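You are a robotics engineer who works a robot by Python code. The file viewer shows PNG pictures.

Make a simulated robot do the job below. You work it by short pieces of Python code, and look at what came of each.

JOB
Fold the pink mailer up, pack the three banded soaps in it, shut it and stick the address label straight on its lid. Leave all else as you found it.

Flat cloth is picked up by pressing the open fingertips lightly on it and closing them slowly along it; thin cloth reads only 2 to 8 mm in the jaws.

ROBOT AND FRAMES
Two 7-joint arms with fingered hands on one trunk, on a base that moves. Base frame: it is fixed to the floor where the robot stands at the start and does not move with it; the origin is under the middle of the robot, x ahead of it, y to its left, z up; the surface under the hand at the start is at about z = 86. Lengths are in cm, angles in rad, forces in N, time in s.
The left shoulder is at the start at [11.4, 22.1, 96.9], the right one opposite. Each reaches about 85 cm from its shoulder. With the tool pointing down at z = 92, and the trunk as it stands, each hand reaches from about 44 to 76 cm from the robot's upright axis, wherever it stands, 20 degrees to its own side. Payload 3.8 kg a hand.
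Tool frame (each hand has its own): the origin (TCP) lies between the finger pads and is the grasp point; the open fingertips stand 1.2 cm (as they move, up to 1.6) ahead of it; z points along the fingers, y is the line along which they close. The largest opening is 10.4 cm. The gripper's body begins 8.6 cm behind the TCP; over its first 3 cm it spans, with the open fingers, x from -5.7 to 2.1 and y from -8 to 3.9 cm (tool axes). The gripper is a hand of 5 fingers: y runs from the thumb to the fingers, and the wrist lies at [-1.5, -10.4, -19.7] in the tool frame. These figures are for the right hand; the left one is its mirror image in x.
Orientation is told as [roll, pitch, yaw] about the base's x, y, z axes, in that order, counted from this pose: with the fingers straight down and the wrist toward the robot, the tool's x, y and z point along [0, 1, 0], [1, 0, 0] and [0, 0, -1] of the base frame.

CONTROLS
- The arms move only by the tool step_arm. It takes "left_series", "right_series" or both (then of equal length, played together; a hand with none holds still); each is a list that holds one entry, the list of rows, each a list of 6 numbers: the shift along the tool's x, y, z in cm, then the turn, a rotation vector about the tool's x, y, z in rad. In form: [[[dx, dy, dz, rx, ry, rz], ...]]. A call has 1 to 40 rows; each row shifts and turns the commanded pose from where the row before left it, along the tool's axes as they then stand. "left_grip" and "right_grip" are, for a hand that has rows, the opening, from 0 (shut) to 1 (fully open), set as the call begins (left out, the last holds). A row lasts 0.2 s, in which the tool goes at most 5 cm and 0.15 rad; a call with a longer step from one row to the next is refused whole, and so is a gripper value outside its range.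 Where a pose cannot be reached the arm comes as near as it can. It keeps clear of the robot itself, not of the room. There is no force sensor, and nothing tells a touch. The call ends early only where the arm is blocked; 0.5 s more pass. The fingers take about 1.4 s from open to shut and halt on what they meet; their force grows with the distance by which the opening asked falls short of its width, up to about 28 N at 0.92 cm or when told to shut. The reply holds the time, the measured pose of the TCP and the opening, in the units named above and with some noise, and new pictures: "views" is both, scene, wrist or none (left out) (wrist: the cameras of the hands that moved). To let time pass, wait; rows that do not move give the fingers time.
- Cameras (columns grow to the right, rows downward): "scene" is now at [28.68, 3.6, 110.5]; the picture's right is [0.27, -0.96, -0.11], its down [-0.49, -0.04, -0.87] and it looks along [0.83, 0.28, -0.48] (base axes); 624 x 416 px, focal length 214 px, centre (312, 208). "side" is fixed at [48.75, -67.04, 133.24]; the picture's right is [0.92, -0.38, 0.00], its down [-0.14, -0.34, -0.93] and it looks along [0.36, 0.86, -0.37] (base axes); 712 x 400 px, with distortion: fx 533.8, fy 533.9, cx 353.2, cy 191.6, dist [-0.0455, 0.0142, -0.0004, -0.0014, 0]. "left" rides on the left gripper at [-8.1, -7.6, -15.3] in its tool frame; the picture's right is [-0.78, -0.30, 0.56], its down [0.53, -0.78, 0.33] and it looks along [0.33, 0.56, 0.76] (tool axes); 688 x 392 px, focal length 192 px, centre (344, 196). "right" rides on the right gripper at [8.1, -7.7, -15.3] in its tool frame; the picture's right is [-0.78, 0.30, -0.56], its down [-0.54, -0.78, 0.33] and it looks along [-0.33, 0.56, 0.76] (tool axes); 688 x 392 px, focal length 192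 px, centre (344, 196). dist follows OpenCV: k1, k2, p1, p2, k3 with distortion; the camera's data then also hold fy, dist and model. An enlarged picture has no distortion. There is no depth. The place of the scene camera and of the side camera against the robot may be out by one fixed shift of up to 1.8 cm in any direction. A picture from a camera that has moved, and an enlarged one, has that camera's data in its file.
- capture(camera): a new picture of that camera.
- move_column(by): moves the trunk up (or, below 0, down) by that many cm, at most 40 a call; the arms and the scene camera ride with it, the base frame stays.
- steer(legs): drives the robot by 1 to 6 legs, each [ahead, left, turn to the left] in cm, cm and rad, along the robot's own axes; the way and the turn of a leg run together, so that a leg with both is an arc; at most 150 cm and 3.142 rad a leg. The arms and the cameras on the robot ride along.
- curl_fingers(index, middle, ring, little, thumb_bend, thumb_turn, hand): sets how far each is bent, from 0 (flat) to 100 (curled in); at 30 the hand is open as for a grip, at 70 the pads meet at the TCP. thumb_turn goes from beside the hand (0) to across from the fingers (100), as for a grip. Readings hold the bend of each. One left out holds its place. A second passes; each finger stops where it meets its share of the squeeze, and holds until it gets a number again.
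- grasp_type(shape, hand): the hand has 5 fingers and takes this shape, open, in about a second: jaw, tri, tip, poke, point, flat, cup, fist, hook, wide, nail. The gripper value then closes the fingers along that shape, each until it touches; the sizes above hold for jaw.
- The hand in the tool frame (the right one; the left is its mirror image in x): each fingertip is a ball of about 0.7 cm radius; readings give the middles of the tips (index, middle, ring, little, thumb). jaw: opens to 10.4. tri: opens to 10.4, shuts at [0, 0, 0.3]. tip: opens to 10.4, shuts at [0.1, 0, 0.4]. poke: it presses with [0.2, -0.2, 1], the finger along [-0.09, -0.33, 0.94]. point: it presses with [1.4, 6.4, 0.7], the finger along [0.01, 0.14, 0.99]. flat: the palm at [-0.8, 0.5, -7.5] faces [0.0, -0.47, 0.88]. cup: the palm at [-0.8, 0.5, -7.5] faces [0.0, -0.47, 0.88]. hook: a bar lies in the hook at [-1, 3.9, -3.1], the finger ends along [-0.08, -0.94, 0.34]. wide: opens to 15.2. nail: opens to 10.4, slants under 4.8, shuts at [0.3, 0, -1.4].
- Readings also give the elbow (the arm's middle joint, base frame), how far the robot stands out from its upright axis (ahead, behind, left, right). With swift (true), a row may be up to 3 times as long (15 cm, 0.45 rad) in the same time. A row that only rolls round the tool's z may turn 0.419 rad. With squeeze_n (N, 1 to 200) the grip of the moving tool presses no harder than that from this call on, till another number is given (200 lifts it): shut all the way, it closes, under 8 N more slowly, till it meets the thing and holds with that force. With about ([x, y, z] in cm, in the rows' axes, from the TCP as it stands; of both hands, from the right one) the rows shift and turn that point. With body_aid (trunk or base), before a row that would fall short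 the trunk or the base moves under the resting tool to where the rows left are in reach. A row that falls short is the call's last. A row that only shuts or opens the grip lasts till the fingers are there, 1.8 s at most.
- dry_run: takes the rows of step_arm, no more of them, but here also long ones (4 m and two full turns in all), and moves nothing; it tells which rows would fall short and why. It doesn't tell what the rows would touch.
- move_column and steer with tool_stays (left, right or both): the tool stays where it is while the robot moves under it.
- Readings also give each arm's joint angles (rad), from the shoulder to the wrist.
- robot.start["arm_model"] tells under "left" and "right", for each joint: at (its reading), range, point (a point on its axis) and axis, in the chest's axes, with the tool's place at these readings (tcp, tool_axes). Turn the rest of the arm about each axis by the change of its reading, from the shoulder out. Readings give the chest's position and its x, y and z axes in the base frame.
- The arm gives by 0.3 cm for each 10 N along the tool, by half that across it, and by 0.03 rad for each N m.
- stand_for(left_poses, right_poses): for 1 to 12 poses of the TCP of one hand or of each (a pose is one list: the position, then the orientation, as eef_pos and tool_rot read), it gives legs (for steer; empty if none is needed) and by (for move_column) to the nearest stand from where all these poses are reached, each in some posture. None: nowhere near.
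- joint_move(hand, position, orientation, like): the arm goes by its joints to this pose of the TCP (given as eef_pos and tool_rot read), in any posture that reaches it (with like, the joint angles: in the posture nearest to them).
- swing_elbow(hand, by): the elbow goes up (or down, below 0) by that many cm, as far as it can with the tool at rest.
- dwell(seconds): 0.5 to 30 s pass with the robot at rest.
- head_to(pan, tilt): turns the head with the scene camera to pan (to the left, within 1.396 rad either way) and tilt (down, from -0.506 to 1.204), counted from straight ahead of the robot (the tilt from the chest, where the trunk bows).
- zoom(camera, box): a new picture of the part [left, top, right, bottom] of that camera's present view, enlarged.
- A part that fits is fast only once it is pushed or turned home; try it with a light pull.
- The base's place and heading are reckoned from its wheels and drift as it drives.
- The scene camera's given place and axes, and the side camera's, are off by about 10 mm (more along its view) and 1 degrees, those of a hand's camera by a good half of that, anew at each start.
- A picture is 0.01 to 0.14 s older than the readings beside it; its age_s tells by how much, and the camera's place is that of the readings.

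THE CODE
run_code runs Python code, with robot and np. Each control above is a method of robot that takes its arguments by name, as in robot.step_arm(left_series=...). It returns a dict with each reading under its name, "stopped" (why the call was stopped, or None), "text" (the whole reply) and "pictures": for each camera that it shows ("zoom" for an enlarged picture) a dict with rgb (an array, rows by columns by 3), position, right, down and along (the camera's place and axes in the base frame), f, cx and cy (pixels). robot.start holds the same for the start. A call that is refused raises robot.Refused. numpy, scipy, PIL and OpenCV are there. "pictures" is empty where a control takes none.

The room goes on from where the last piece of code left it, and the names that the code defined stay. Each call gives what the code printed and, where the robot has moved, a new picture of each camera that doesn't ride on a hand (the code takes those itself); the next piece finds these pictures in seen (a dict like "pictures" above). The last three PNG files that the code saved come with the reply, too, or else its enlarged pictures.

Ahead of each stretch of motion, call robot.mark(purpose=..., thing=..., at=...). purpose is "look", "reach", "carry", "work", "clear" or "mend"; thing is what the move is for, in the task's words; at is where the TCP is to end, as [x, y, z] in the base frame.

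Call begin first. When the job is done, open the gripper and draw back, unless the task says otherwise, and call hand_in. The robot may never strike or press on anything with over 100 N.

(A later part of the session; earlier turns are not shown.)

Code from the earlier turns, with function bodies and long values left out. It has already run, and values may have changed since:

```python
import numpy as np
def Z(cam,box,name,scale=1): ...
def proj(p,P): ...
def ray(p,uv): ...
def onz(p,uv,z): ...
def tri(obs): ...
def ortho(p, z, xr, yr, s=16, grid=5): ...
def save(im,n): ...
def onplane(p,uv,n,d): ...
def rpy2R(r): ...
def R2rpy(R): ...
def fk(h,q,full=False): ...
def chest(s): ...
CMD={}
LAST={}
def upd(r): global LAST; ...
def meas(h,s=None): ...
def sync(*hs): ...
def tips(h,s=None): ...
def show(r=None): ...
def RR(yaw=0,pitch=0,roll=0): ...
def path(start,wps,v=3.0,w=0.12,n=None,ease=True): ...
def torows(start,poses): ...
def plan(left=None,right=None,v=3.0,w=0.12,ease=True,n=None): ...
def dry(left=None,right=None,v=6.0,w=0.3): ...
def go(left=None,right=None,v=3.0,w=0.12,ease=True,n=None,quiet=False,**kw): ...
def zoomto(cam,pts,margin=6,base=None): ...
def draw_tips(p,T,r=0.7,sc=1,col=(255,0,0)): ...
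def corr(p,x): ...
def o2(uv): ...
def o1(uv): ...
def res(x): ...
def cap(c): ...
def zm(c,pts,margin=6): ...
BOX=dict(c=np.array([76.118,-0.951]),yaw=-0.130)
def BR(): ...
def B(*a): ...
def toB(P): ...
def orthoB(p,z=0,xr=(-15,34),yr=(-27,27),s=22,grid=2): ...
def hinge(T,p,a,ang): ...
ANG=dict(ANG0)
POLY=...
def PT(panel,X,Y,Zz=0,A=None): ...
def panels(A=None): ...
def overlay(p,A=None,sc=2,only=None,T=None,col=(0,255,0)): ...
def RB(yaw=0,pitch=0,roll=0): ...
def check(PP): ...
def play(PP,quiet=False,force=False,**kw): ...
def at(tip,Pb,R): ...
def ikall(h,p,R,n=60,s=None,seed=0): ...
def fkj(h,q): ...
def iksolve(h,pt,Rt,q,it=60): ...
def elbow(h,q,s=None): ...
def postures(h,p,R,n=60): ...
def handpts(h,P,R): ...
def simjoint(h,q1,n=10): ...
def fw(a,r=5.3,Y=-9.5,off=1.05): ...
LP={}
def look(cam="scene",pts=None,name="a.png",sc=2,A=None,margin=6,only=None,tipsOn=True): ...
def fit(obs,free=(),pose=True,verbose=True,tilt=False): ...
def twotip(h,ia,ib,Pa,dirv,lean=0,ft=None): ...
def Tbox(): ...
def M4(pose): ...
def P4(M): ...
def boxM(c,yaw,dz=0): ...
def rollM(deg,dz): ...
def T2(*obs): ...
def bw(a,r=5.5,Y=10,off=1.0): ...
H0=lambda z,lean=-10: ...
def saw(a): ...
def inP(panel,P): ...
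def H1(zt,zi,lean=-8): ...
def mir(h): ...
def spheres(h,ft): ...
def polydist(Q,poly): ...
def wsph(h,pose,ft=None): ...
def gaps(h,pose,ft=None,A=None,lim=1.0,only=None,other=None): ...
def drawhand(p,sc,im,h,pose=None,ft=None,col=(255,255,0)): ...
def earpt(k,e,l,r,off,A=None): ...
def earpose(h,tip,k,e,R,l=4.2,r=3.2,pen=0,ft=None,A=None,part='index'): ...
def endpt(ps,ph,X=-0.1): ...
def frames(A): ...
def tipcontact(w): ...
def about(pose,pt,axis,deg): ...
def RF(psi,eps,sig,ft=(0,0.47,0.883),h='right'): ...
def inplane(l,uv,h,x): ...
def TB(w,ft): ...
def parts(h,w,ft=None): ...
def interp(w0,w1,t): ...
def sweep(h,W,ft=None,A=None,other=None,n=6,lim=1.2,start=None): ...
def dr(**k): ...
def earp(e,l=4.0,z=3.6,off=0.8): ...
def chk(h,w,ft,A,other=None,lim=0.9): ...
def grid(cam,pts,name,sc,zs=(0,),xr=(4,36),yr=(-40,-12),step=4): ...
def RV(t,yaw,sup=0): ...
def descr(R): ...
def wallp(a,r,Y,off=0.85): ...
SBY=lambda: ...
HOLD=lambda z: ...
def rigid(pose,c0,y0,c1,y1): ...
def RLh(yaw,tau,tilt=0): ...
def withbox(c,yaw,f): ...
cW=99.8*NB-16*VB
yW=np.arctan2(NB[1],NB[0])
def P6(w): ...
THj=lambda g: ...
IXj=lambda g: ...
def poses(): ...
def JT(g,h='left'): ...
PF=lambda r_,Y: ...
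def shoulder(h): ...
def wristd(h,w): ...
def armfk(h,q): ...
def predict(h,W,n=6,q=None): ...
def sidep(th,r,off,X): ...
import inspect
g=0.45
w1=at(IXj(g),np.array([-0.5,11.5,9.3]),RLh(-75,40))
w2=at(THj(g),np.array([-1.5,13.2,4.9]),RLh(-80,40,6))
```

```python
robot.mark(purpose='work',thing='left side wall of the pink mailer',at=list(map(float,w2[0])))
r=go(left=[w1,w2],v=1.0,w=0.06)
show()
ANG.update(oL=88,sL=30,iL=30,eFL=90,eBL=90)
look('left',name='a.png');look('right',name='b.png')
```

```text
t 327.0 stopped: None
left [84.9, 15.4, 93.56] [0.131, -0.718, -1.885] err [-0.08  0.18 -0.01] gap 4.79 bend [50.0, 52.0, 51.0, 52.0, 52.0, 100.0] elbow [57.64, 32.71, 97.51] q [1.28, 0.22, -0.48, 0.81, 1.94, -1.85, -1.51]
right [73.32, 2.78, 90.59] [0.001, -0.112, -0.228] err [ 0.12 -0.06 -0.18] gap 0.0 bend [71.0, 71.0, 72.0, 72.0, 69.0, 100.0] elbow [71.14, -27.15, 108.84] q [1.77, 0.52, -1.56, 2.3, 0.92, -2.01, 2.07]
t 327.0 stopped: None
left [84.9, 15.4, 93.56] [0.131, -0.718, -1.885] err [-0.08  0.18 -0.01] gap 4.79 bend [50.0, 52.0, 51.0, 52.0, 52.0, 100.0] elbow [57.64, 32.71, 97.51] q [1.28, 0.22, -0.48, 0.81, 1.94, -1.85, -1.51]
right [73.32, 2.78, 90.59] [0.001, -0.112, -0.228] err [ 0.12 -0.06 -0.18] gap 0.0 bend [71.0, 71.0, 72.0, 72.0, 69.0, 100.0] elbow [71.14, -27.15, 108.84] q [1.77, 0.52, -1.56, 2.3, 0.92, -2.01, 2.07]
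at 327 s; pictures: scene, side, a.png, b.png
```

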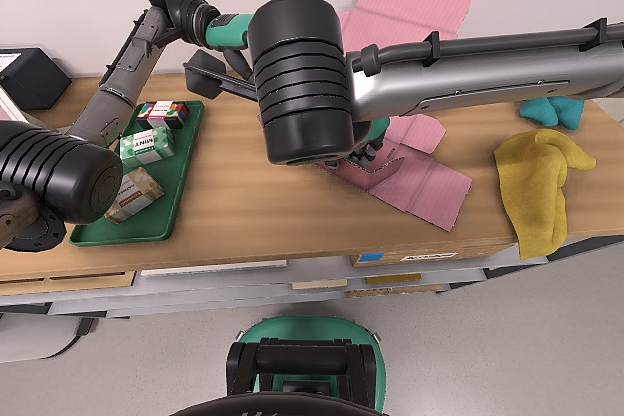

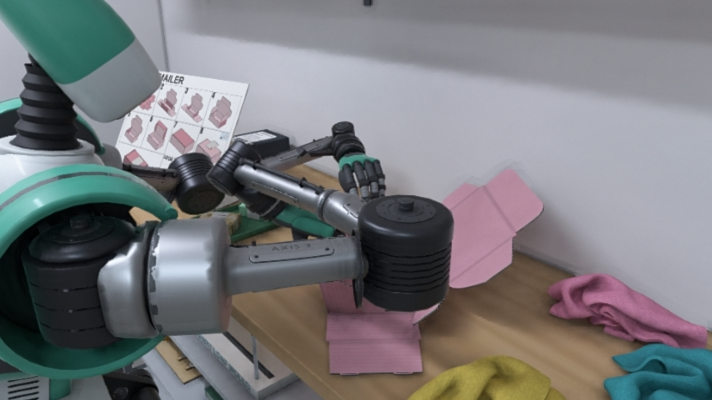

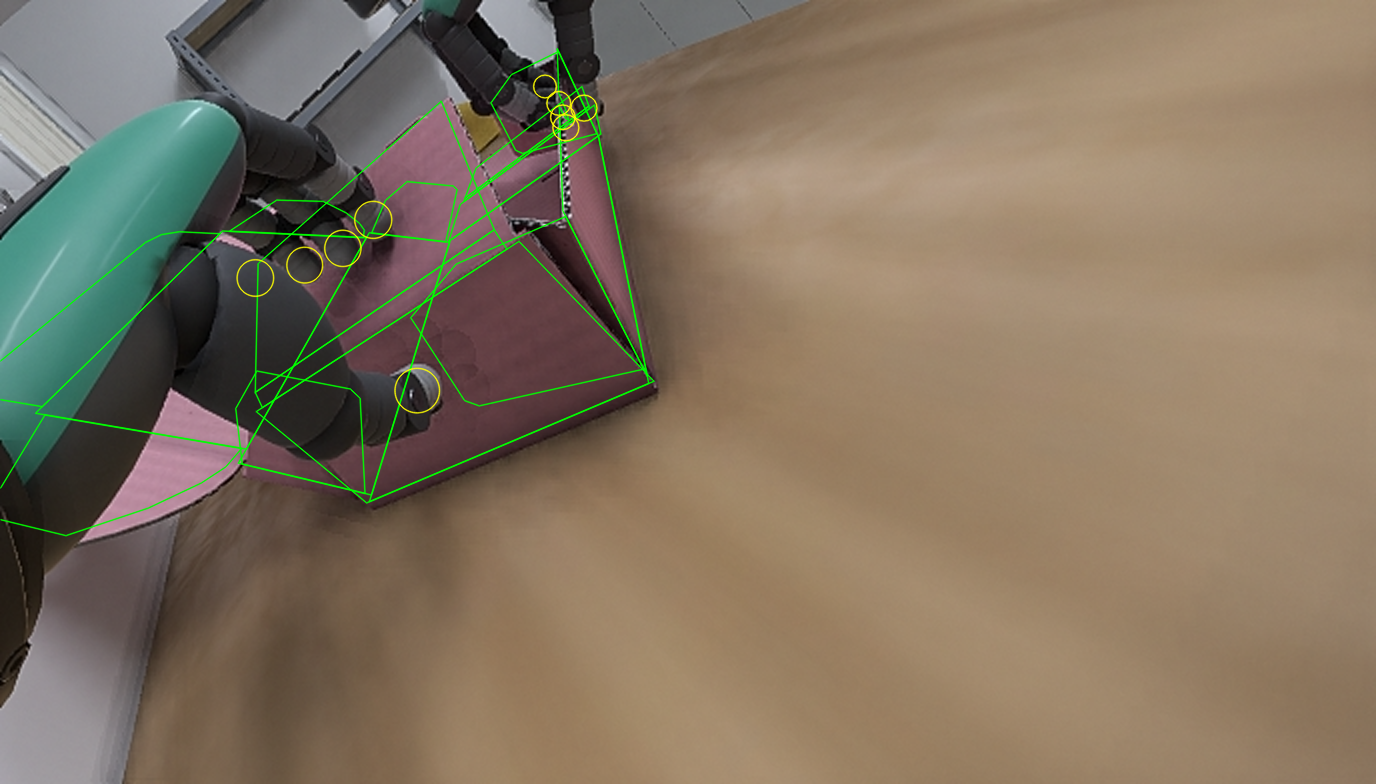

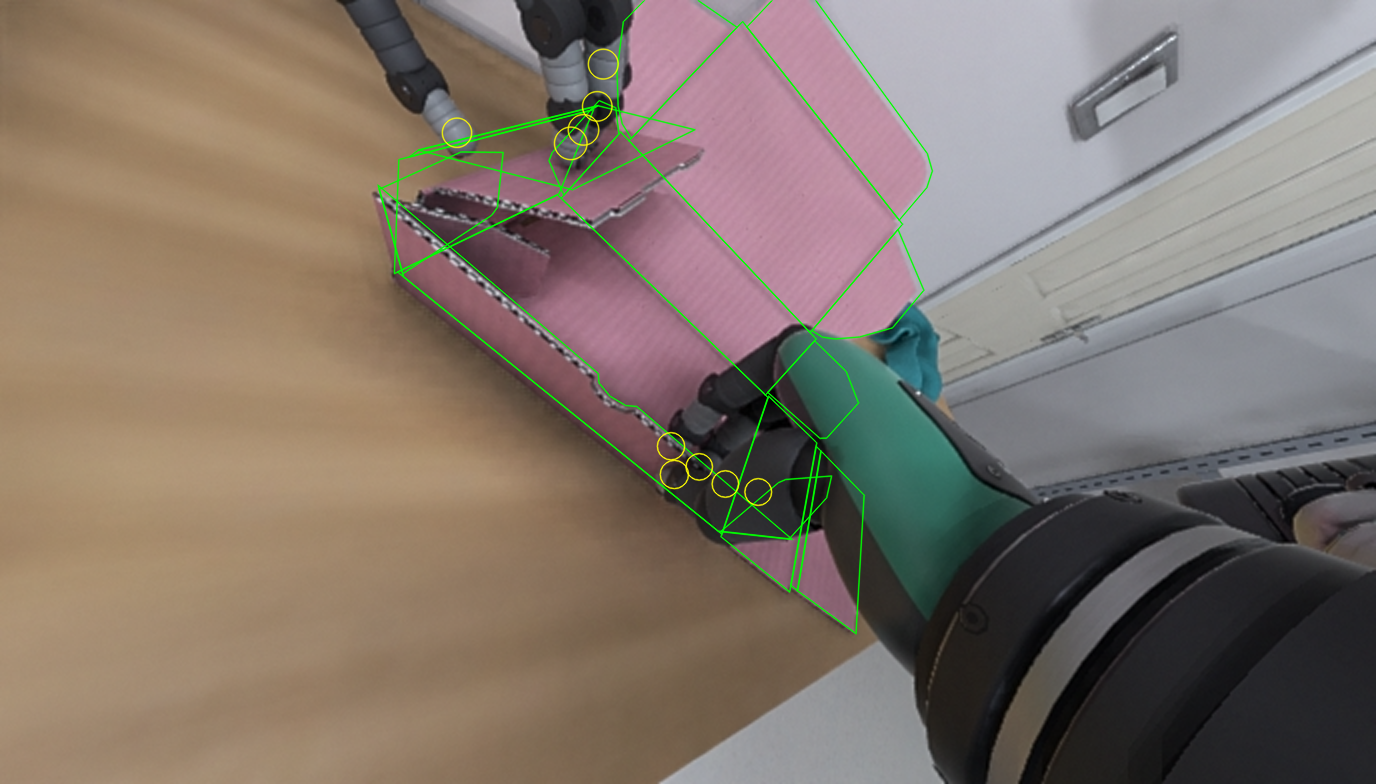

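```python
pts=np.array([B(np.array(p)) for p in [(-8,12,0),(-8,12,8),(7,12,8),(7,4,8),(-8,4,8),(-8,4,0)]])
look('right',pts,name='b.png',sc=1,tipsOn=False,only=[]);look('left',pts,name='a.png',sc=1,tipsOn=False,only=[])
print(POLY.keys())
```

```text
dict_keys(['base', 'F', 'Bk', 'lid', 'flap', 'eBL', 'eFL', 'oL', 'sL', 'iL', 'wL', 'eBR', 'eFR', 'oR', 'sR', 'iR', 'wR'])
at 327 s; pictures: b.png, a.png
```

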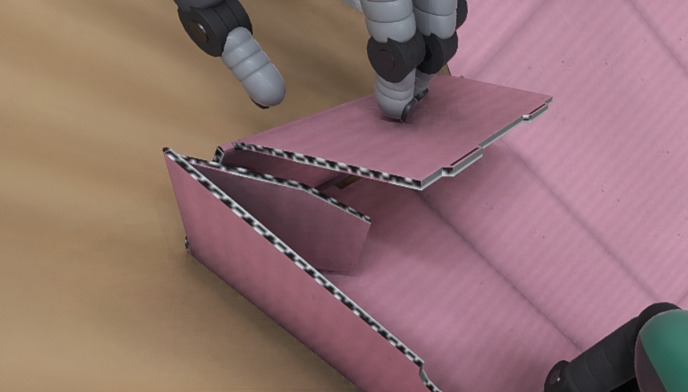

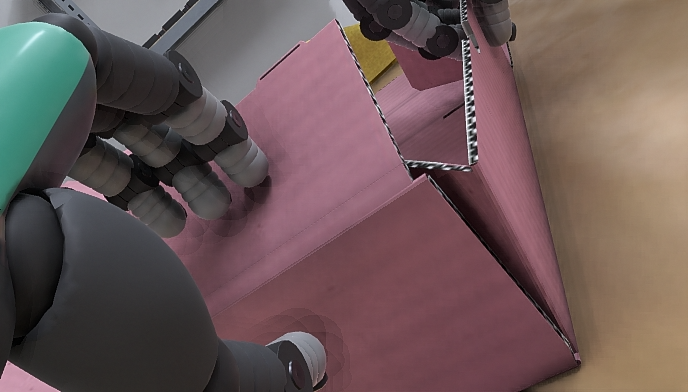

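```python
for k in ['F','eFL','oL','sL','iL','eBL','wL','flap','lid']: print(k,np.round(POLY[k],2).tolist())
A0=dict(ANG);B0=dict(BOX)
fit([('b',(166,151),'F',-13.1,11.0),('b',(218,150),'oL',-6.8,17.8),('b',(237,146),'iL',-6.35,18.48),('b',(421,185),'iL',-6.05,24.78),('b',(550,99),'iL',6.05,24.78),('b',(370,220),'eFL',-11.3,17.2),('b',(187,246),'oL',-6.8,11.33),
     ('a',(473,166),'F',-13.1,11.0),('a',(427,177),'oL',-6.8,17.8),('a',(338,22),'iL',-6.05,24.78),('a',(577,361),'oL',-6.8,11.33)],free=('F','oL','sL','iL','eFL'))
```

```text
F [[-6.62, -11.0], [-6.62, 11.0], [-13.1, 11.0], [-13.1, 1.05], [-12.4, 0.75], [-12.05, 0.0], [-12.4, -0.75], [-13.1, -1.05], [-13.1, -11.0]]
eFL [[-6.92, 11.0], [-12.9, 11.0], [-12.65, 14.7], [-11.3, 17.2], [-7.3, 17.2], [-6.92, 16.8]]
oL [[-6.8, 11.33], [6.8, 11.33], [6.8, 17.8], [-6.8, 17.8]]
sL [[-6.35, 17.8], [6.35, 17.8], [6.35, 18.48], [-6.35, 18.48]]
iL [[-6.35, 18.48], [6.35, 18.48], [6.05, 24.78], [-6.05, 24.78]]
eBL [[6.92, 11.0], [12.9, 11.0], [12.65, 14.7], [11.3, 17.2], [7.3, 17.2], [6.92, 16.8]]
wL [[13.35, 10.2], [13.6, 11.3], [14.3, 12.3], [16.0, 13.9], [18.8, 15.75], [23.4, 15.75], [25.35, 10.2]]
flap [[26.0, -9.72], [26.0, 9.72], [30.0, 9.72], [31.4, 9.1], [32.0, 7.7], [32.0, -7.7], [31.4, -9.1], [30.0, -9.72]]
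lid [[13.1, -10.2], [13.1, 10.2], [26.0, 10.2], [26.0, -10.2]]
BOX [82.    4.61] -0.3884 {'F': 75.8, 'oL': 97.0, 'sL': 84.6, 'iL': -36.4, 'eFL': 141.3} res [0.34 0.47 0.34 0.01 0.02 0.05 0.15 0.4  0.27 0.07 0.26]
at 327 s; pictures: none, as the robot has not moved
```

```python
BOX.update(B0);ANG.update(A0)
def ray(pic,uv):
    d=np.array(pic['along'])+np.array(pic['right'])*(uv[0]-pic['cx'])/pic['f']+np.array(pic['down'])*(uv[1]-pic['cy'])/pic['f']
    return np.array(pic['position'],float),d/np.linalg.norm(d)
def tr2(a,ua,b,ub):
    p,d=ray(LP[a],ua);q,e=ray(LP[b],ub)
    t=np.linalg.lstsq(np.c_[d,-e],q-p,rcond=None)[0]
    P=p+d*t[0];Q=q+e*t[1]
    return np.round(toB((P+Q)/2),2),round(np.linalg.norm(P-Q),2)
print(type(LP['a']), LP['a'].keys() if isinstance(LP['a'],dict) else len(LP['a']))
```

```text
<class 'tuple'> 2
at 327 s; pictures: none, as the robot has not moved
```

```python
print(type(LP['a'][0]),LP['a'][1] if not isinstance(LP['a'][1],dict) else 'dict')
def rayL(a,uv):
    pic,sc=LP[a]
    return ray(pic,(uv[0]/sc,uv[1]/sc))
def tr2(a,ua,b,ub):
    p,d=rayL(a,ua);q,e=rayL(b,ub)
    t=np.linalg.lstsq(np.c_[d,-e],q-p,rcond=None)[0]
    P=p+d*t[0];Q=q+e*t[1]
    return np.round(toB((P+Q)/2),2),round(np.linalg.norm(P-Q),2)
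def onB(a,uv,ax,val):
    p,d=rayL(a,uv);P=toB(p);D=toB(p+d)-P
    return np.round(P+D*(val-P[ax])/D[ax],2)
print('F top',tr2('a',(473,166),'b',(166,151)))
print('oL top',tr2('a',(427,177),'b',(218,150)))
print('iL root',tr2('a',(408,164),'b',(237,146)))
print('iL tip',tr2('a',(338,22),'b',(421,185)))
print('oL base',tr2('a',(577,361),'b',(187,246)))
print('ear tip', [onB('b',(370,220),2,z) for z in (2.5,3,3.5,4)])
print('ear knee', [onB('b',(303,187),2,z) for z in (4.5,5,5.5)])
print('ear bottom', [onB('b',(352,275),2,z) for z in (0,0.3)])
print('iL back tip', [onB('b',(550,99),0,6.05)])
```

```text
<class 'dict'> 1
F top (array([-8.14, 11.05,  5.85]), np.float64(0.19))
oL top (array([-6.86, 10.47,  6.02]), np.float64(0.22))
iL root (array([-6.58, 10.09,  6.46]), np.float64(0.23))
iL tip (array([-6.04,  4.74,  9.99]), np.float64(0.07))
oL base (array([-6.72, 11.39, -0.28]), np.float64(0.08))
ear tip [array([-1.04,  7.32,  2.5 ]), array([-1.55,  7.14,  3.  ]), array([-2.07,  6.97,  3.5 ]), array([-2.58,  6.79,  4.  ])]
ear knee [array([-4.27,  9.02,  4.5 ]), array([-4.74,  8.76,  5.  ]), array([-5.22,  8.5 ,  5.5 ])]
ear bottom [array([-2.32,  6.44,  0.  ]), array([-2.56,  6.36,  0.3 ])]
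iL back tip [array([6.05, 4.88, 9.97])]
at 327 s; pictures: none, as the robot has not moved
```

```python
ANG.update(oL=97,sL=24,iL=24,eFL=125,eBL=100)
NBv=np.array([0.954,0.30]);VBv=np.array([-0.30,0.954])
c0=BOX['c'].copy();y0=float(BOX['yaw'])
c1=cW-6.5*NBv
R0=(CMD['right'][0]+np.array([0,0,0.15]),CMD['right'][1])
def cy(s): return c0+(c1-c0)*s, y0+(yW-y0)*s
def Lw(s,tilt): 
    c,y=cy(s); return withbox(c,y,lambda: at(IXj(g),np.array([-1.7,9.4,8.8]),RLh(-80,40,tilt)))
def Rw(s):
    c,y=cy(s); return rigid(R0,c0,y0,c,y)
S=[0.1,0.25,0.5,0.75,1.0]
WL=[Lw(s,6+6*s) for s in S];WR=[Rw(s) for s in S]
predict('left',WL);predict('right',WR)
dr(left=WL,right=WR)
for s in S:
    c,y=cy(s)
    P=withbox(c,y,lambda:[B(np.array(p)) for p in [(6.05,-24.8,0),(-6.05,-24.8,0),(11.2,11,4.6),(11.2,-11,4.6)]])
    print(s,[(round(p[:2]@NBv,1),round(p[:2]@VBv,1)) for p in P])
```

```text
Traceback (most recent call last):
  File "code163", line 3, in RLh
    return BR()@Rot_.from_euler('y',-tilt,degrees=True).as_matrix()@BR().T@RB(yaw,-tau,0)
                                                                           ~~^^^^^^^^^^^^
  File "code20", line 1, in RB
    def RB(yaw=0,pitch=0,roll=0): return BR()@RR(np.radians(yaw),np.radians(pitch),np.radians(roll))
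                                              ~~^^^^^^^^^^^^^^^^^^^^^^^^^^^^^^^^^^^^^^^^^^^^^^^^^^^^
  File "code12", line 2, in RR
    def RR(yaw=0,pitch=0,roll=0): return rpy2R([roll,pitch,yaw])
                                         ~~~~~^^^^^^^^^^^^^^^^^^
  File "code9", line 6, in rpy2R
    def rpy2R(r): return Rot.from_euler('xyz',r).as_matrix()@R0
                         ~~~~~~~~~~~~~~~~~~~~~~~~~~~~~~~~~~~^~~
ValueError: setting an array element with a sequence. The requested array has an inhomogeneous shape after 2 dimensions. The detected shape was (2, 3) + inhomogeneous part.
at 327 s; pictures: none, as the robot has not moved
```

```python
RP0=R0
R0=np.array([[0,1,0],[1,0,0],[0,0,-1.]]).T
BOX['c']=c0.copy();BOX['yaw']=y0
def Rw(s):
    c,y=cy(s); return rigid(RP0,c0,y0,c,y)
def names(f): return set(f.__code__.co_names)
used=set()
import types
for k,v in list(globals().items()):
    if isinstance(v,types.FunctionType) and v.__module__ in (None,'__main__',globals().get('__name__')):
        used|={n for n in v.__code__.co_names if n in globals() and not callable(globals()[n]) and not isinstance(globals()[n],types.ModuleType)}
print(sorted(used))
S_=[0.1,0.25,0.5,0.75,1.0]
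WL=[Lw(s,6+6*s) for s in S_];WR=[Rw(s) for s in S_]
predict('left',WL);predict('right',WR)
dr(left=WL,right=WR)
for s in S_:
    c,y=cy(s)
    P_=withbox(c,y,lambda:[B(np.array(p)) for p in [(6.05,-24.8,0),(-6.05,-24.8,0),(11.2,11,4.6),(11.2,-11,4.6)]])
    print(s,[(float(round(p[:2]@NBv,1)),float(round(p[:2]@VBv,1))) for p in P_])
```

```text
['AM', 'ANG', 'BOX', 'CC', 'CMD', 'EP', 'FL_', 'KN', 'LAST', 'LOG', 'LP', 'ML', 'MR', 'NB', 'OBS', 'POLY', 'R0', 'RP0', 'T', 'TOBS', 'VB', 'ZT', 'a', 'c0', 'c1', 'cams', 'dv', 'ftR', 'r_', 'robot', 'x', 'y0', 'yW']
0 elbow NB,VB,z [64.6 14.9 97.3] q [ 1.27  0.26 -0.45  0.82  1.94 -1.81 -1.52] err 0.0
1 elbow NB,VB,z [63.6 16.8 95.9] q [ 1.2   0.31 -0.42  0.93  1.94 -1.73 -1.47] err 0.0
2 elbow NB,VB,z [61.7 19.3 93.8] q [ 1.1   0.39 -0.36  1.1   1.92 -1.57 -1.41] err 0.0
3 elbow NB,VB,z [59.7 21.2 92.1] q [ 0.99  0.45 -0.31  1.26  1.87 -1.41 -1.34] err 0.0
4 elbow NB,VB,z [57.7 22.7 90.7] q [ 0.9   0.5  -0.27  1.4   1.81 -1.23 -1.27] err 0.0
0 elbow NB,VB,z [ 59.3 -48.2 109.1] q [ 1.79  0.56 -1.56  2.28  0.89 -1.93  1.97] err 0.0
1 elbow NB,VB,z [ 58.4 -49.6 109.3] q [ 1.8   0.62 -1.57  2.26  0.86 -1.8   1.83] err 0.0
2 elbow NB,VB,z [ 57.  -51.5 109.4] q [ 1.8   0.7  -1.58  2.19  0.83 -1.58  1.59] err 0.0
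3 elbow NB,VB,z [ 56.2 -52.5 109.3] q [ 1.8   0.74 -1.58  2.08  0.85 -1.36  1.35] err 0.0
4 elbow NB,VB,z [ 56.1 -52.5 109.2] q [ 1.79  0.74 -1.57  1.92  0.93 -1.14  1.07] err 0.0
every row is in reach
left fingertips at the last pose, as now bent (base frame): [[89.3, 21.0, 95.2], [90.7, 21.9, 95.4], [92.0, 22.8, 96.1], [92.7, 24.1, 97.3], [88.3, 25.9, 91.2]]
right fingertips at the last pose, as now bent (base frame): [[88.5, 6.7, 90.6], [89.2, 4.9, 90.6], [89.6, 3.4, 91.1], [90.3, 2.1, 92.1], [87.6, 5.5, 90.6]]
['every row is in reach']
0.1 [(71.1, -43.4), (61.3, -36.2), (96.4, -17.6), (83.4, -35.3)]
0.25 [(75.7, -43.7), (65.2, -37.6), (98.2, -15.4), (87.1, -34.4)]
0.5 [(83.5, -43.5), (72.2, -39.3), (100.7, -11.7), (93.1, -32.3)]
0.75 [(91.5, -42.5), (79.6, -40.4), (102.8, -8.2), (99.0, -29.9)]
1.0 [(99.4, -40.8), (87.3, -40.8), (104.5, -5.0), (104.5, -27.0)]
at 327 s; pictures: scene, side
```

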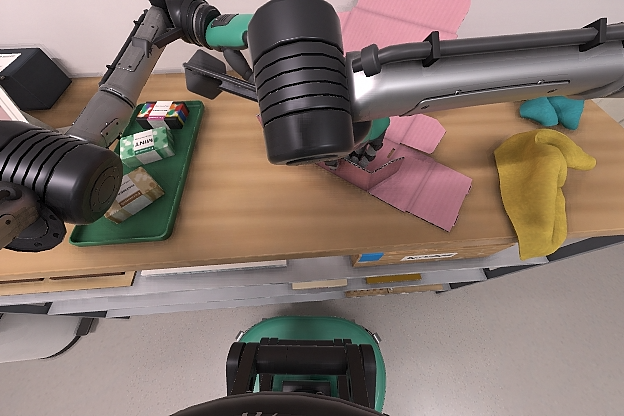

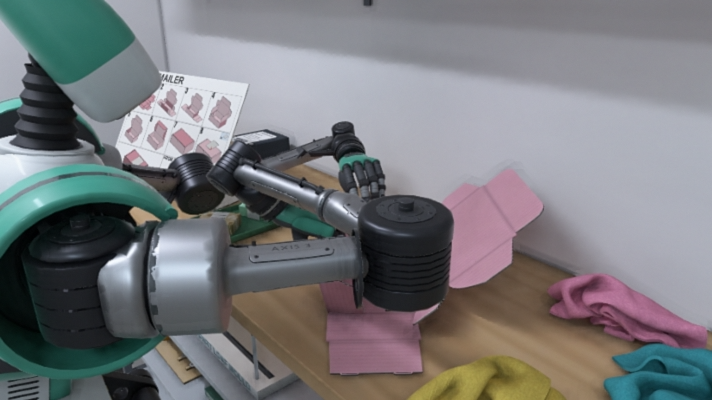

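```python
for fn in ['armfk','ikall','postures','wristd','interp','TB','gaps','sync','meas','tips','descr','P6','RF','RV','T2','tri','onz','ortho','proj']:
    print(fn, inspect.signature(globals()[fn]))
print([ (round(j['range'][0],2),round(j['range'][1],2)) for j in robot.start['arm_model']['left']['joints']] if 'joints' in robot.start['arm_model']['left'] else robot.start['arm_model']['left'].keys())
o=armfk('left',np.array(LAST['left_joint angles']));print(type(o),len(o));print(o)
```

```text
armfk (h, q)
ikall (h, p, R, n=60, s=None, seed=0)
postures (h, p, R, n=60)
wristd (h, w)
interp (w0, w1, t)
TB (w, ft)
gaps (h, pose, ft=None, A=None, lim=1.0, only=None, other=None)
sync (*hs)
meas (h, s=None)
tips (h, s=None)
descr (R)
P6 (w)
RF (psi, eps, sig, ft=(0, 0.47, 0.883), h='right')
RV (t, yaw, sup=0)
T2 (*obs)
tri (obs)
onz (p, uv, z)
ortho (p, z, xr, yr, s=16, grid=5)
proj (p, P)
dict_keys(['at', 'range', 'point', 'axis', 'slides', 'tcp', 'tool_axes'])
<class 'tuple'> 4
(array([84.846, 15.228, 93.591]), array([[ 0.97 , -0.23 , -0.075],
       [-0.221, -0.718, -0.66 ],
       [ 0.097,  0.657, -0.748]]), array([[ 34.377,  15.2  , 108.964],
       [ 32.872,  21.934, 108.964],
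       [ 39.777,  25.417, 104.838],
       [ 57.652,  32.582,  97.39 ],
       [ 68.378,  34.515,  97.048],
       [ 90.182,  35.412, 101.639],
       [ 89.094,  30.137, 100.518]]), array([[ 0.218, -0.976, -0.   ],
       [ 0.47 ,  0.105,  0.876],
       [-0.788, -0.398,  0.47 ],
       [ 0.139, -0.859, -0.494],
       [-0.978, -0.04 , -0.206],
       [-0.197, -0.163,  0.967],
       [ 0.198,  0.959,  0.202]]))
at 327 s; pictures: none, as the robot has not moved
```

```python
from scipy.spatial.transform import Rotation as Rot_
RNG={h:np.array(robot.start['arm_model'][h]['range']) for h in ('left','right')}
print(RNG['left'].tolist())
def jac(h,q):
    p,R,pt,ax=armfk(h,q)
    return p,R,pt,np.r_[np.cross(ax,p-pt).T/20,ax.T]
def ik1(h,w,q):
    q=q.copy()
    for i in range(40):
        p,R,pt,J=jac(h,q)
        e=np.r_[(w[0]-p)/20,Rot_.from_matrix(w[1]@R.T).as_rotvec()]
        if np.linalg.norm(e)<1e-4: break
        q+=J.T@np.linalg.solve(J@J.T+1e-5*np.eye(6),e)*min(1,0.3/np.linalg.norm(e))
    return q,np.linalg.norm(e)
def nv(p): return np.array([p[:2]@NBv,p[:2]@VBv,p[2]])
def clr(h,q):
    p,R,pt,ax=armfk(h,q)
    pts=[];rad=[]
    for i,j,r0,r1 in [(2,3,5.5,6),(3,4,6,4),(4,5,4,4),(5,6,4,4)]:
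        for t in np.linspace(0,1,6): pts.append(nv(pt[i]+(pt[j]-pt[i])*t));rad.append(r0+(r1-r0)*t)
    pts=np.array(pts);rad=np.array(rad)
    def dbox(lo,hi): return (np.linalg.norm(np.maximum(0,np.maximum(np.array(lo)-pts,pts-np.array(hi))),axis=1)-rad).min()
    card=np.array([[70+12.7*t,24+2.4*t+u,87+25*t] for t in np.linspace(0,1,12) for u in (0,3,6,10)])
    dc=(np.linalg.norm(pts[:,None]-card[None],axis=2).min(1)-rad).min()
    return round(dbox((64,8,80),(91,20,89.5)),1),round(dbox((57.5,-100,80),(110,100,86.2)),1),round(dc,1),round((106.5-pts[:,0]-rad).min(),1)
def manifold(h,w,q,n=8,st=0.12):
    q,e=ik1(h,w,q);out=[q]
    for sg in (1,-1):
        qq=q.copy();prev=None;L=[]
        for i in range(n):
            p,R,pt,J=jac(h,qq);nvec=np.linalg.svd(J)[2][-1]
            if prev is None:
                dz=(armfk(h,qq+0.01*nvec)[2][3]-pt[3])[2]
                nvec=nvec*np.sign(dz)*sg
            else: nvec=nvec*np.sign(nvec@prev)
            prev=nvec;qq,e=ik1(h,w,qq+st*nvec)
            if (qq<RNG[h][:,0]).any() or (qq>RNG[h][:,1]).any(): break
            L.append(qq)
        out=out+L if sg==1 else L[::-1]+out
    return out
def showman(h,w,q,n=8,st=0.2,lo=0):
    for qq in manifold(h,w,q,n,st):
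        el=nv(armfk(h,qq)[2][3])
        if el[2]>=lo: print('  ',np.round(el,1),np.round(qq,2),[float(z) for z in clr(h,qq)])
qL=np.array(LAST['left_joint angles'])
print('now');showman('left',CMD['left'],qL,6,0.25,96)
print('s=1');showman('left',WL[-1],np.array([0.9,0.5,-0.27,1.4,1.81,-1.23,-1.27]),10,0.25,94)
```

```text
[[-1.15192, 2.96706], [-0.40143, 2.56563], [-2.56563, 2.56563], [0.03491, 2.51327], [-2.86234, 2.86234], [-2.00713, 2.00713], [-3.00197, 3.00197]]
now
   [64.5 10.6 96.4] [ 1.24  0.08 -0.15  0.8   1.62 -1.98 -1.49] [0.9, 4.2, 10.2, 5.8]
   [64.6 12.2 96.8] [ 1.26  0.15 -0.31  0.8   1.78 -1.91 -1.5 ] [1.3, 4.6, 8.8, 5.8]
   [64.8 13.7 97.5] [ 1.28  0.22 -0.48  0.8   1.94 -1.85 -1.52] [2.0, 5.3, 7.6, 5.8]
   [65.1 15.  98.5] [ 1.32  0.28 -0.65  0.8   2.1  -1.79 -1.55] [3.0, 6.3, 6.6, 5.8]
   [65.3 16.2 99.6] [ 1.37  0.33 -0.82  0.8   2.25 -1.74 -1.58] [4.1, 7.4, 5.8, 5.8]
   [ 65.5  17.1 100.8] [ 1.43  0.37 -0.99  0.8   2.4  -1.69 -1.63] [5.3, 8.6, 5.3, 5.8]
   [ 65.7  17.7 102.2] [ 1.5   0.4  -1.17  0.8   2.55 -1.65 -1.68] [6.7, 10.0, 5.0, 5.8]
   [ 65.9  18.1 103.7] [ 1.57  0.43 -1.35  0.8   2.7  -1.62 -1.73] [8.2, 10.4, 4.9, 5.8]
   [ 66.1  18.3 105.2] [ 1.64  0.43 -1.52  0.8   2.85 -1.6  -1.78] [8.8, 10.4, 5.1, 5.8]
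s=1
   [57.8 26.9 94.3] [ 1.    0.69 -0.56  1.4   2.09 -1.05 -1.34] [3.1, 2.1, -1.3, 13.0]
   [57.9 28.4 96.2] [ 1.08  0.77 -0.71  1.4   2.23 -0.98 -1.4 ] [5.2, 4.0, -1.2, 13.0]
   [58.1 29.5 98.2] [ 1.17  0.83 -0.87  1.4   2.36 -0.92 -1.46] [6.5, 6.0, -1.3, 13.0]
   [ 58.3  30.2 100.1] [ 1.26  0.88 -1.03  1.4   2.5  -0.88 -1.53] [6.8, 7.9, -1.9, 13.0]
   [ 58.5  30.8 101.9] [ 1.37  0.91 -1.19  1.4   2.63 -0.84 -1.6 ] [6.8, 9.7, -2.0, 13.0]
   [ 58.8  31.1 103.7] [ 1.48  0.93 -1.35  1.4   2.76 -0.81 -1.68] [6.8, 10.1, -1.7, 13.0]
at 327 s; pictures: none, as the robot has not moved
```

```python
def pred2(h,W,q,n=6,start=None,pr=True):
    w0=CMD[h] if start is None else start
    for i,w in enumerate(W):
        m=[9,9,9,9]
        for t in np.linspace(0,1,n+1)[1:]:
            q,e=ik1(h,interp(w0,w,t),q);m=np.minimum(m,clr(h,q))
        if pr: print(i,'el',np.round(nv(armfk(h,q)[2][3]),1),'wr',np.round(nv(armfk(h,q)[2][5]),1),np.round(q,2),'clr',m,'' if e<1e-3 else 'ERR%.3f'%e)
        w0=w
    return q
def Lw(s,yaw,tau,tilt,ix=(-1.7,9.4,8.8)): 
    c,y=cy(s); return withbox(c,y,lambda: at(IXj(g),np.array(ix),RLh(yaw,tau,tilt)))
def atW(tip,Pb,*o): return withbox(cW,yW,lambda: at(tip,np.array(Pb),RLh(*o)))
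WL=[Lw(0.1,-80,39,5),Lw(0.25,-81,38,4),Lw(0.5,-84,36,2),Lw(0.75,-88,35,0),Lw(1,-92,35,0),atW(IXj(g),(-1.7,9.4,8.8),-84,35,8),
    atW(THj(g),(-1.5,12.3,4.7),-86,30,10),atW(THj(g),(-1.5,12.3,3.8),-88,5,15),atW(THj(0),(-1.5,12.3,3.5),-90,0,15)]
for k in (0,2):
    qs=manifold('left',CMD['left'],qL,4,0.25)[4+k]
    print('start',np.round(nv(armfk('left',qs)[2][3]),1));pred2('left',WL,qs)
```

```text
start [65.3 16.2 99.6]
0 el [65.  17.4 99.7] wr [ 96.8   8.9 102.1] [ 1.37  0.37 -0.81  0.82  2.24 -1.7  -1.55] clr [4.1 7.4 4.6 5.7] 
1 el [64.5 19.2 99.4] wr [ 96.1  10.7 102.6] [ 1.35  0.43 -0.8   0.89  2.23 -1.63 -1.5 ] clr [3.9 7.2 3.1 5.8] 
2 el [63.8 21.2 99.4] wr [ 95.4  12.9 103.5] [ 1.34  0.5  -0.8   0.96  2.2  -1.54 -1.41] clr [3.8 7.1 1.4 6.5] 
3 el [63.4 22.3 99.5] wr [ 95.1  14.6 103.9] [ 1.33  0.54 -0.8   0.98  2.18 -1.47 -1.34] clr [4.  7.2 0.3 7.1] 
4 el [62.8 23.4 99.3] wr [ 94.5  15.9 103.9] [ 1.31  0.58 -0.78  1.02  2.17 -1.38 -1.3 ] clr [ 4.3  7.1 -0.4  7.5] 
5 el [ 64.2  20.9 100.4] wr [ 96.6  16.1 103.8] [ 1.38  0.5  -0.77  0.83  2.11 -1.27 -1.45] clr [ 4.5  7.3 -0.3  5.1] 
6 el [ 64.5  20.4 100.6] wr [ 96.3  12.7 104.7] [ 1.39  0.48 -0.83  0.89  2.04 -1.23 -1.41] clr [5.  8.3 0.9 5.2] 
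7 el [ 65.4  20.  103.8] wr [ 94.5   5.4 109.2] [ 1.54  0.48 -1.08  1.04  1.71 -1.18 -1.14] clr [5.6 8.9 2.3 5.7] 
8 el [ 65.4  20.3 104.4] wr [ 94.6   6.  109.7] [ 1.56  0.5  -1.12  1.03  1.67 -1.23 -1.15] clr [8.4 9.  4.7 6.8] 
start [ 65.7  17.7 102.2]
0 el [ 65.4  19.  102.4] wr [ 96.8   8.9 102.1] [ 1.5   0.45 -1.17  0.82  2.54 -1.62 -1.65] clr [6.8 9.  3.7 5.7] 
1 el [ 64.8  20.9 102.4] wr [ 96.1  10.7 102.6] [ 1.49  0.52 -1.17  0.89  2.53 -1.54 -1.6 ] clr [6.9 9.  2.2 5.8] 
2 el [ 64.1  23.  102.8] wr [ 95.4  12.9 103.5] [ 1.49  0.59 -1.17  0.96  2.51 -1.43 -1.51] clr [7.  9.  0.7 6.5] 
3 el [ 63.6  24.1 103.1] wr [ 95.1  14.6 103.9] [ 1.5   0.64 -1.18  0.98  2.5  -1.36 -1.44] clr [7.7 9.  0.1 7.1] 
4 el [ 62.9  25.2 103. ] wr [ 94.5  15.9 103.9] [ 1.49  0.68 -1.17  1.02  2.49 -1.27 -1.41] clr [ 8.2  9.  -0.9  7.5] 
5 el [ 64.3  22.6 103.3] wr [ 96.6  16.1 103.8] [ 1.52  0.58 -1.15  0.83  2.45 -1.17 -1.54] clr [ 8.   9.  -0.7  5.1] 
6 el [ 64.7  22.  103.8] wr [ 96.3  12.7 104.7] [ 1.54  0.56 -1.21  0.89  2.38 -1.12 -1.5 ] clr [8.1 9.  0.3 5.2] 
7 el [ 65.5  21.1 108. ] wr [ 94.5   5.4 109.2] [ 1.73  0.53 -1.48  1.04  2.04 -1.03 -1.19] clr [9.  9.  1.7 5.7] 
8 el [ 65.4  21.3 108.7] wr [ 94.6   6.  109.7] [ 1.76  0.54 -1.51  1.03  2.   -1.08 -1.2 ] clr [9.  9.  5.2 6.8]
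at 327 s; pictures: none, as the robot has not moved
```

```python
g=0.34
print(THj(g),IXj(g))
WL=[Lw(0.1,-81,32,5),Lw(0.25,-83,24,4),Lw(0.5,-86,18,2),Lw(0.75,-89,15,0),Lw(1,-90,15,0),atW(IXj(g),(-1.7,9.4,8.8),-88,15,10),
    atW(THj(g),(-1.5,12.3,5.2),-88,20,12),atW(THj(g),(-1.5,12.3,3.8),-88,5,15),atW(THj(0),(-1.5,12.3,3.5),-90,0,15)]
pred2('left',WL,qL);
```

```text
[ 0.    -2.518  0.3  ] [-0.6    2.518  0.35 ]
0 el [64.9 15.2 98.3] wr [ 96.2   7.5 105.2] [ 1.31  0.27 -0.51  0.9   1.87 -1.81 -1.44] clr [2.1 5.4 6.5 5.8] 
1 el [65.  16.6 98.9] wr [ 95.3   7.8 108.2] [ 1.33  0.32 -0.55  0.99  1.79 -1.76 -1.34] clr [2.8 6.1 5.8 6.5] 
2 el [65.  17.8 99.7] wr [ 94.7   8.7 110.3] [ 1.35  0.37 -0.58  1.03  1.71 -1.71 -1.23] clr [3.5 6.8 5.1 7.3] 
3 el [ 65.   18.5 100.3] wr [ 94.7   9.6 111.3] [ 1.37  0.4  -0.59  1.04  1.66 -1.67 -1.13] clr [4.3 7.6 4.6 7.8] 
4 el [64.3 20.  99.5] wr [ 93.7  11.1 111.3] [ 1.33  0.45 -0.58  1.11  1.62 -1.57 -1.02] clr [4.  7.3 3.4 8. ] 
5 el [ 65.8  17.4 102.1] wr [ 96.8  11.2 111.3] [ 1.45  0.36 -0.59  0.86  1.54 -1.46 -1.25] clr [4.4 7.7 3.7 5. ] 
6 el [64.9 17.7 99.3] wr [ 95.9  10.6 107.6] [ 1.34  0.36 -0.55  0.94  1.58 -1.39 -1.3 ] clr [3.8 7.1 4.4 5.1] 
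7 el [65.1 17.6 99.9] wr [ 94.4   6.  109.1] [ 1.37  0.37 -0.7   1.04  1.39 -1.36 -1.15] clr [3.9 7.2 4.6 6. ] 
8 el [ 65.2  17.9 100.6] wr [ 94.6   6.  109.7] [ 1.4   0.38 -0.74  1.03  1.35 -1.4  -1.16] clr [4.5 7.8 5.5 6.8]
at 327 s; pictures: none, as the robot has not moved
```

```python
WR=[Rw(s) for s in S_]
robot.mark(purpose='carry',thing='pink mailer, to the room wall that backs its rear wall',at=list(map(float,WR[-1][0])))
r=go(left=WL[:3],right=WR[:3],v=1.2,w=0.06,left_grip=g)
c,y=cy(0.5);BOX['c']=c;BOX['yaw']=y
ANG.update(oL=90,sL=28,iL=28,eFL=92,eBL=92,lid=10)
look('left',name='a.png');look('right',name='b.png')
```

```text
t 329.5 stopped: None
left [87.02, 20.74, 94.87] [0.032, -0.322, -1.56] err [-0.16  0.14  0.07] gap 3.34 bend [58.0, 56.0, 57.0, 56.0, 57.0, 100.0] elbow [56.76, 36.42, 99.41] q [1.35, 0.37, -0.56, 1.04, 1.71, -1.72, -1.22]
right [80.27, 4.02, 90.78] [0.0, -0.109, 0.117] err [ 0.01 -0.02 -0.14] gap 0.0 bend [71.0, 71.0, 72.0, 72.0, 69.0, 100.0] elbow [70.29, -31.79, 111.0] q [1.88, 0.69, -1.65, 2.2, 0.87, -1.55, 1.63]
at 329 s; pictures: scene, side, a.png, b.png
```

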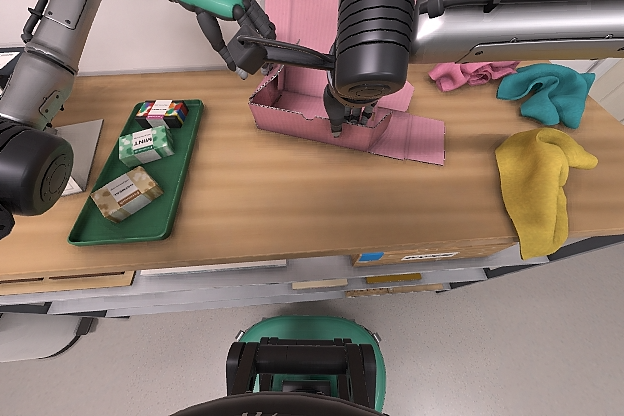

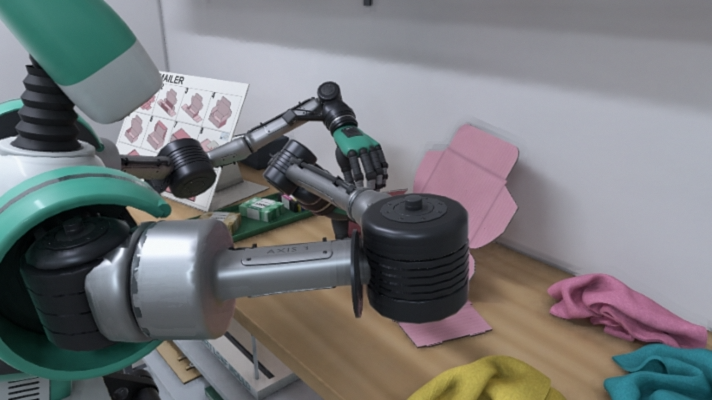

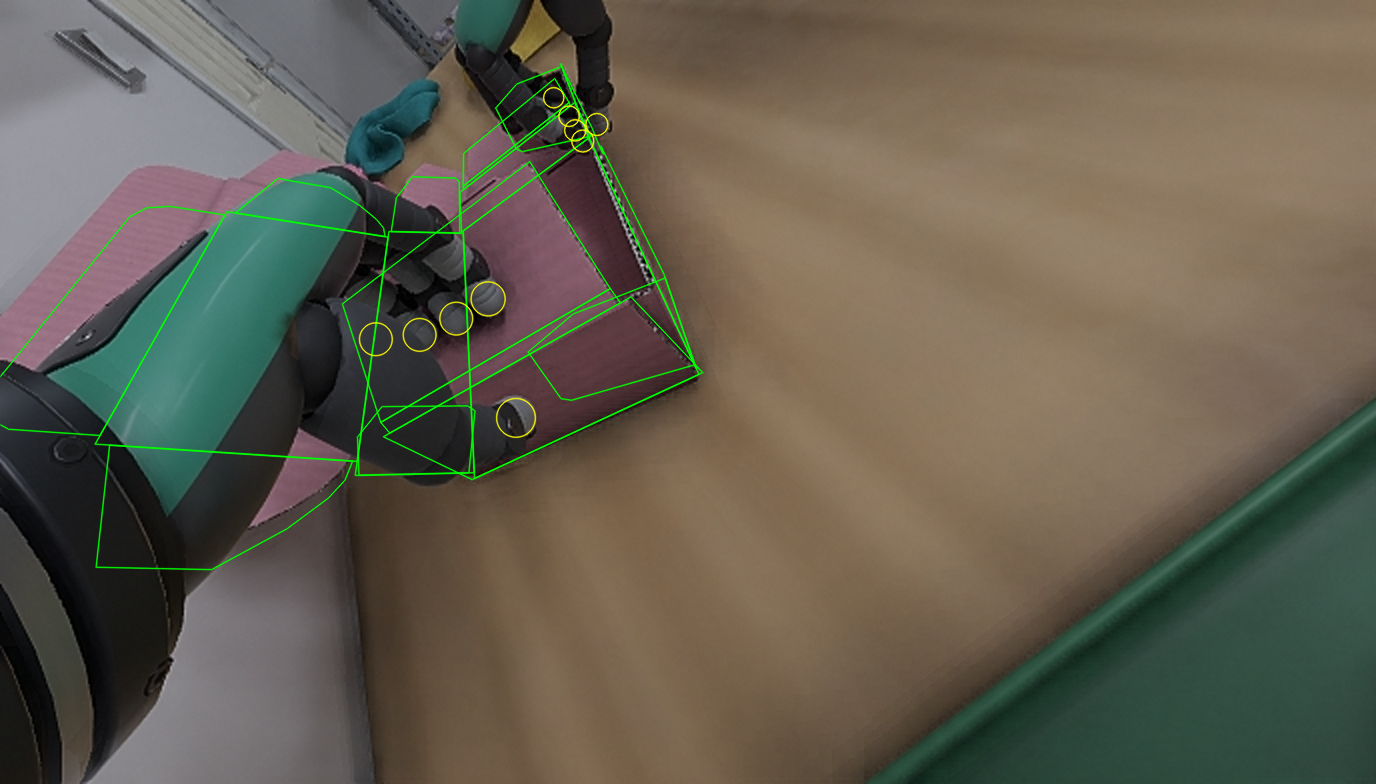

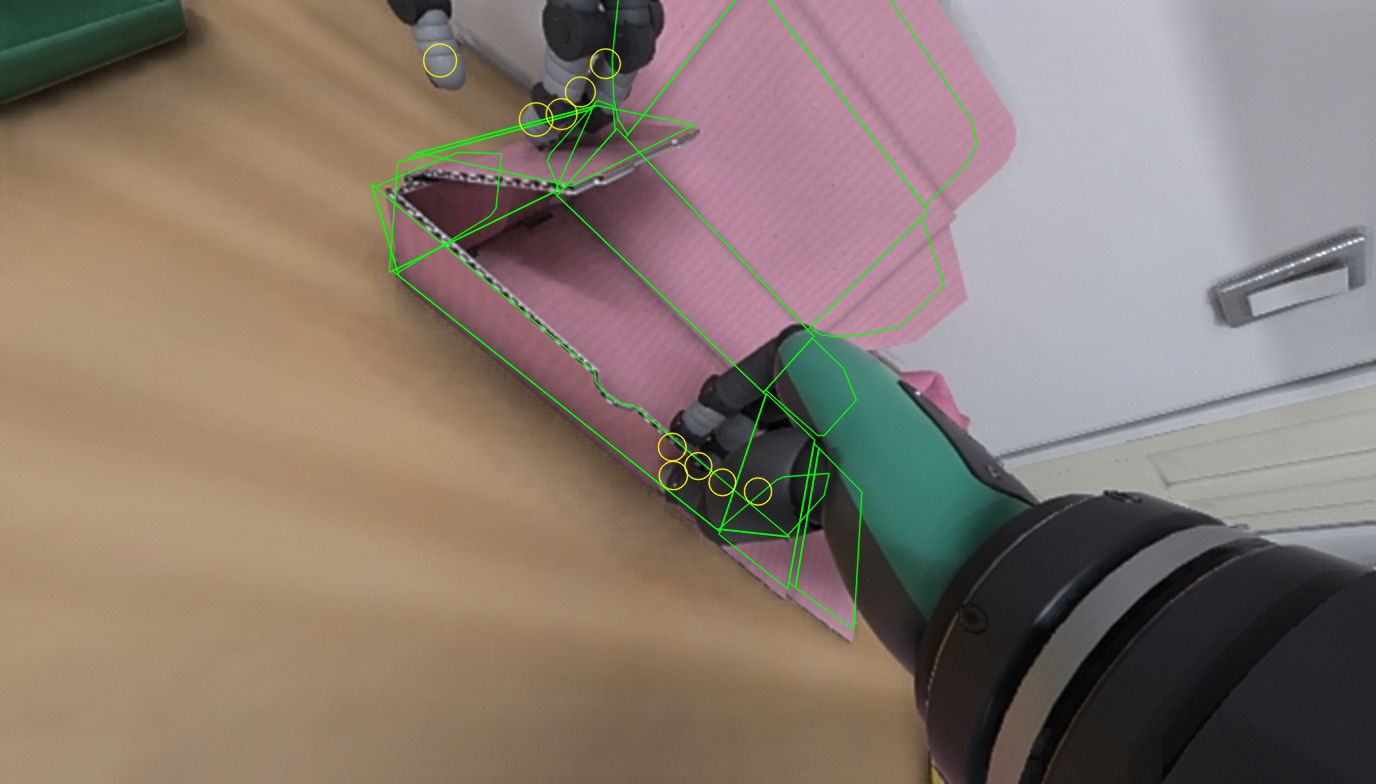

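```python
print('lid corner',tr2('a',(232,180),'b',(953,217)))
print('wing corner',tr2('a',(285,152),'b',(967,297)))
A0=dict(ANG);B0=dict(BOX)
fit([('b',(953,217),'lid',26,-10.2),('b',(967,297),'wR',23.4,-15.75),('b',(1005,165),'flap',30,-9.72),('b',(388,192),'F',-13.1,11),('b',(853,641),'iR',-6.05,-24.78),('b',(395,275),'base',-6.7,11.3),
     ('a',(232,180),'lid',26,-10.2),('a',(285,152),'wR',23.4,-15.75),('a',(655,285),'F',-13.1,11),('a',(698,374),'base',-6.7,11.3),('a',(423,165),'eBR',12.65,-14.7)][:-1],free=('F','Bk','lid','flap'))
look('side',name='c.png');look('scene',name='d.png')
for nm,X,Y in [('flap',31.4,9.1),('flap',31.4,-9.1),('Bk',13.1,11)]:
    pass
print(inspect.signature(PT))
```

```text
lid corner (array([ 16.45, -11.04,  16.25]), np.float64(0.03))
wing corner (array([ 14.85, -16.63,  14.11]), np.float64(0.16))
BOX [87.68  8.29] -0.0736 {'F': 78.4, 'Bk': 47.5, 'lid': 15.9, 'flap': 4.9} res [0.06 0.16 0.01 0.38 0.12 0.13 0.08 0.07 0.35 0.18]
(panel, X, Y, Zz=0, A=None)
at 329 s; pictures: c.png, d.png
```

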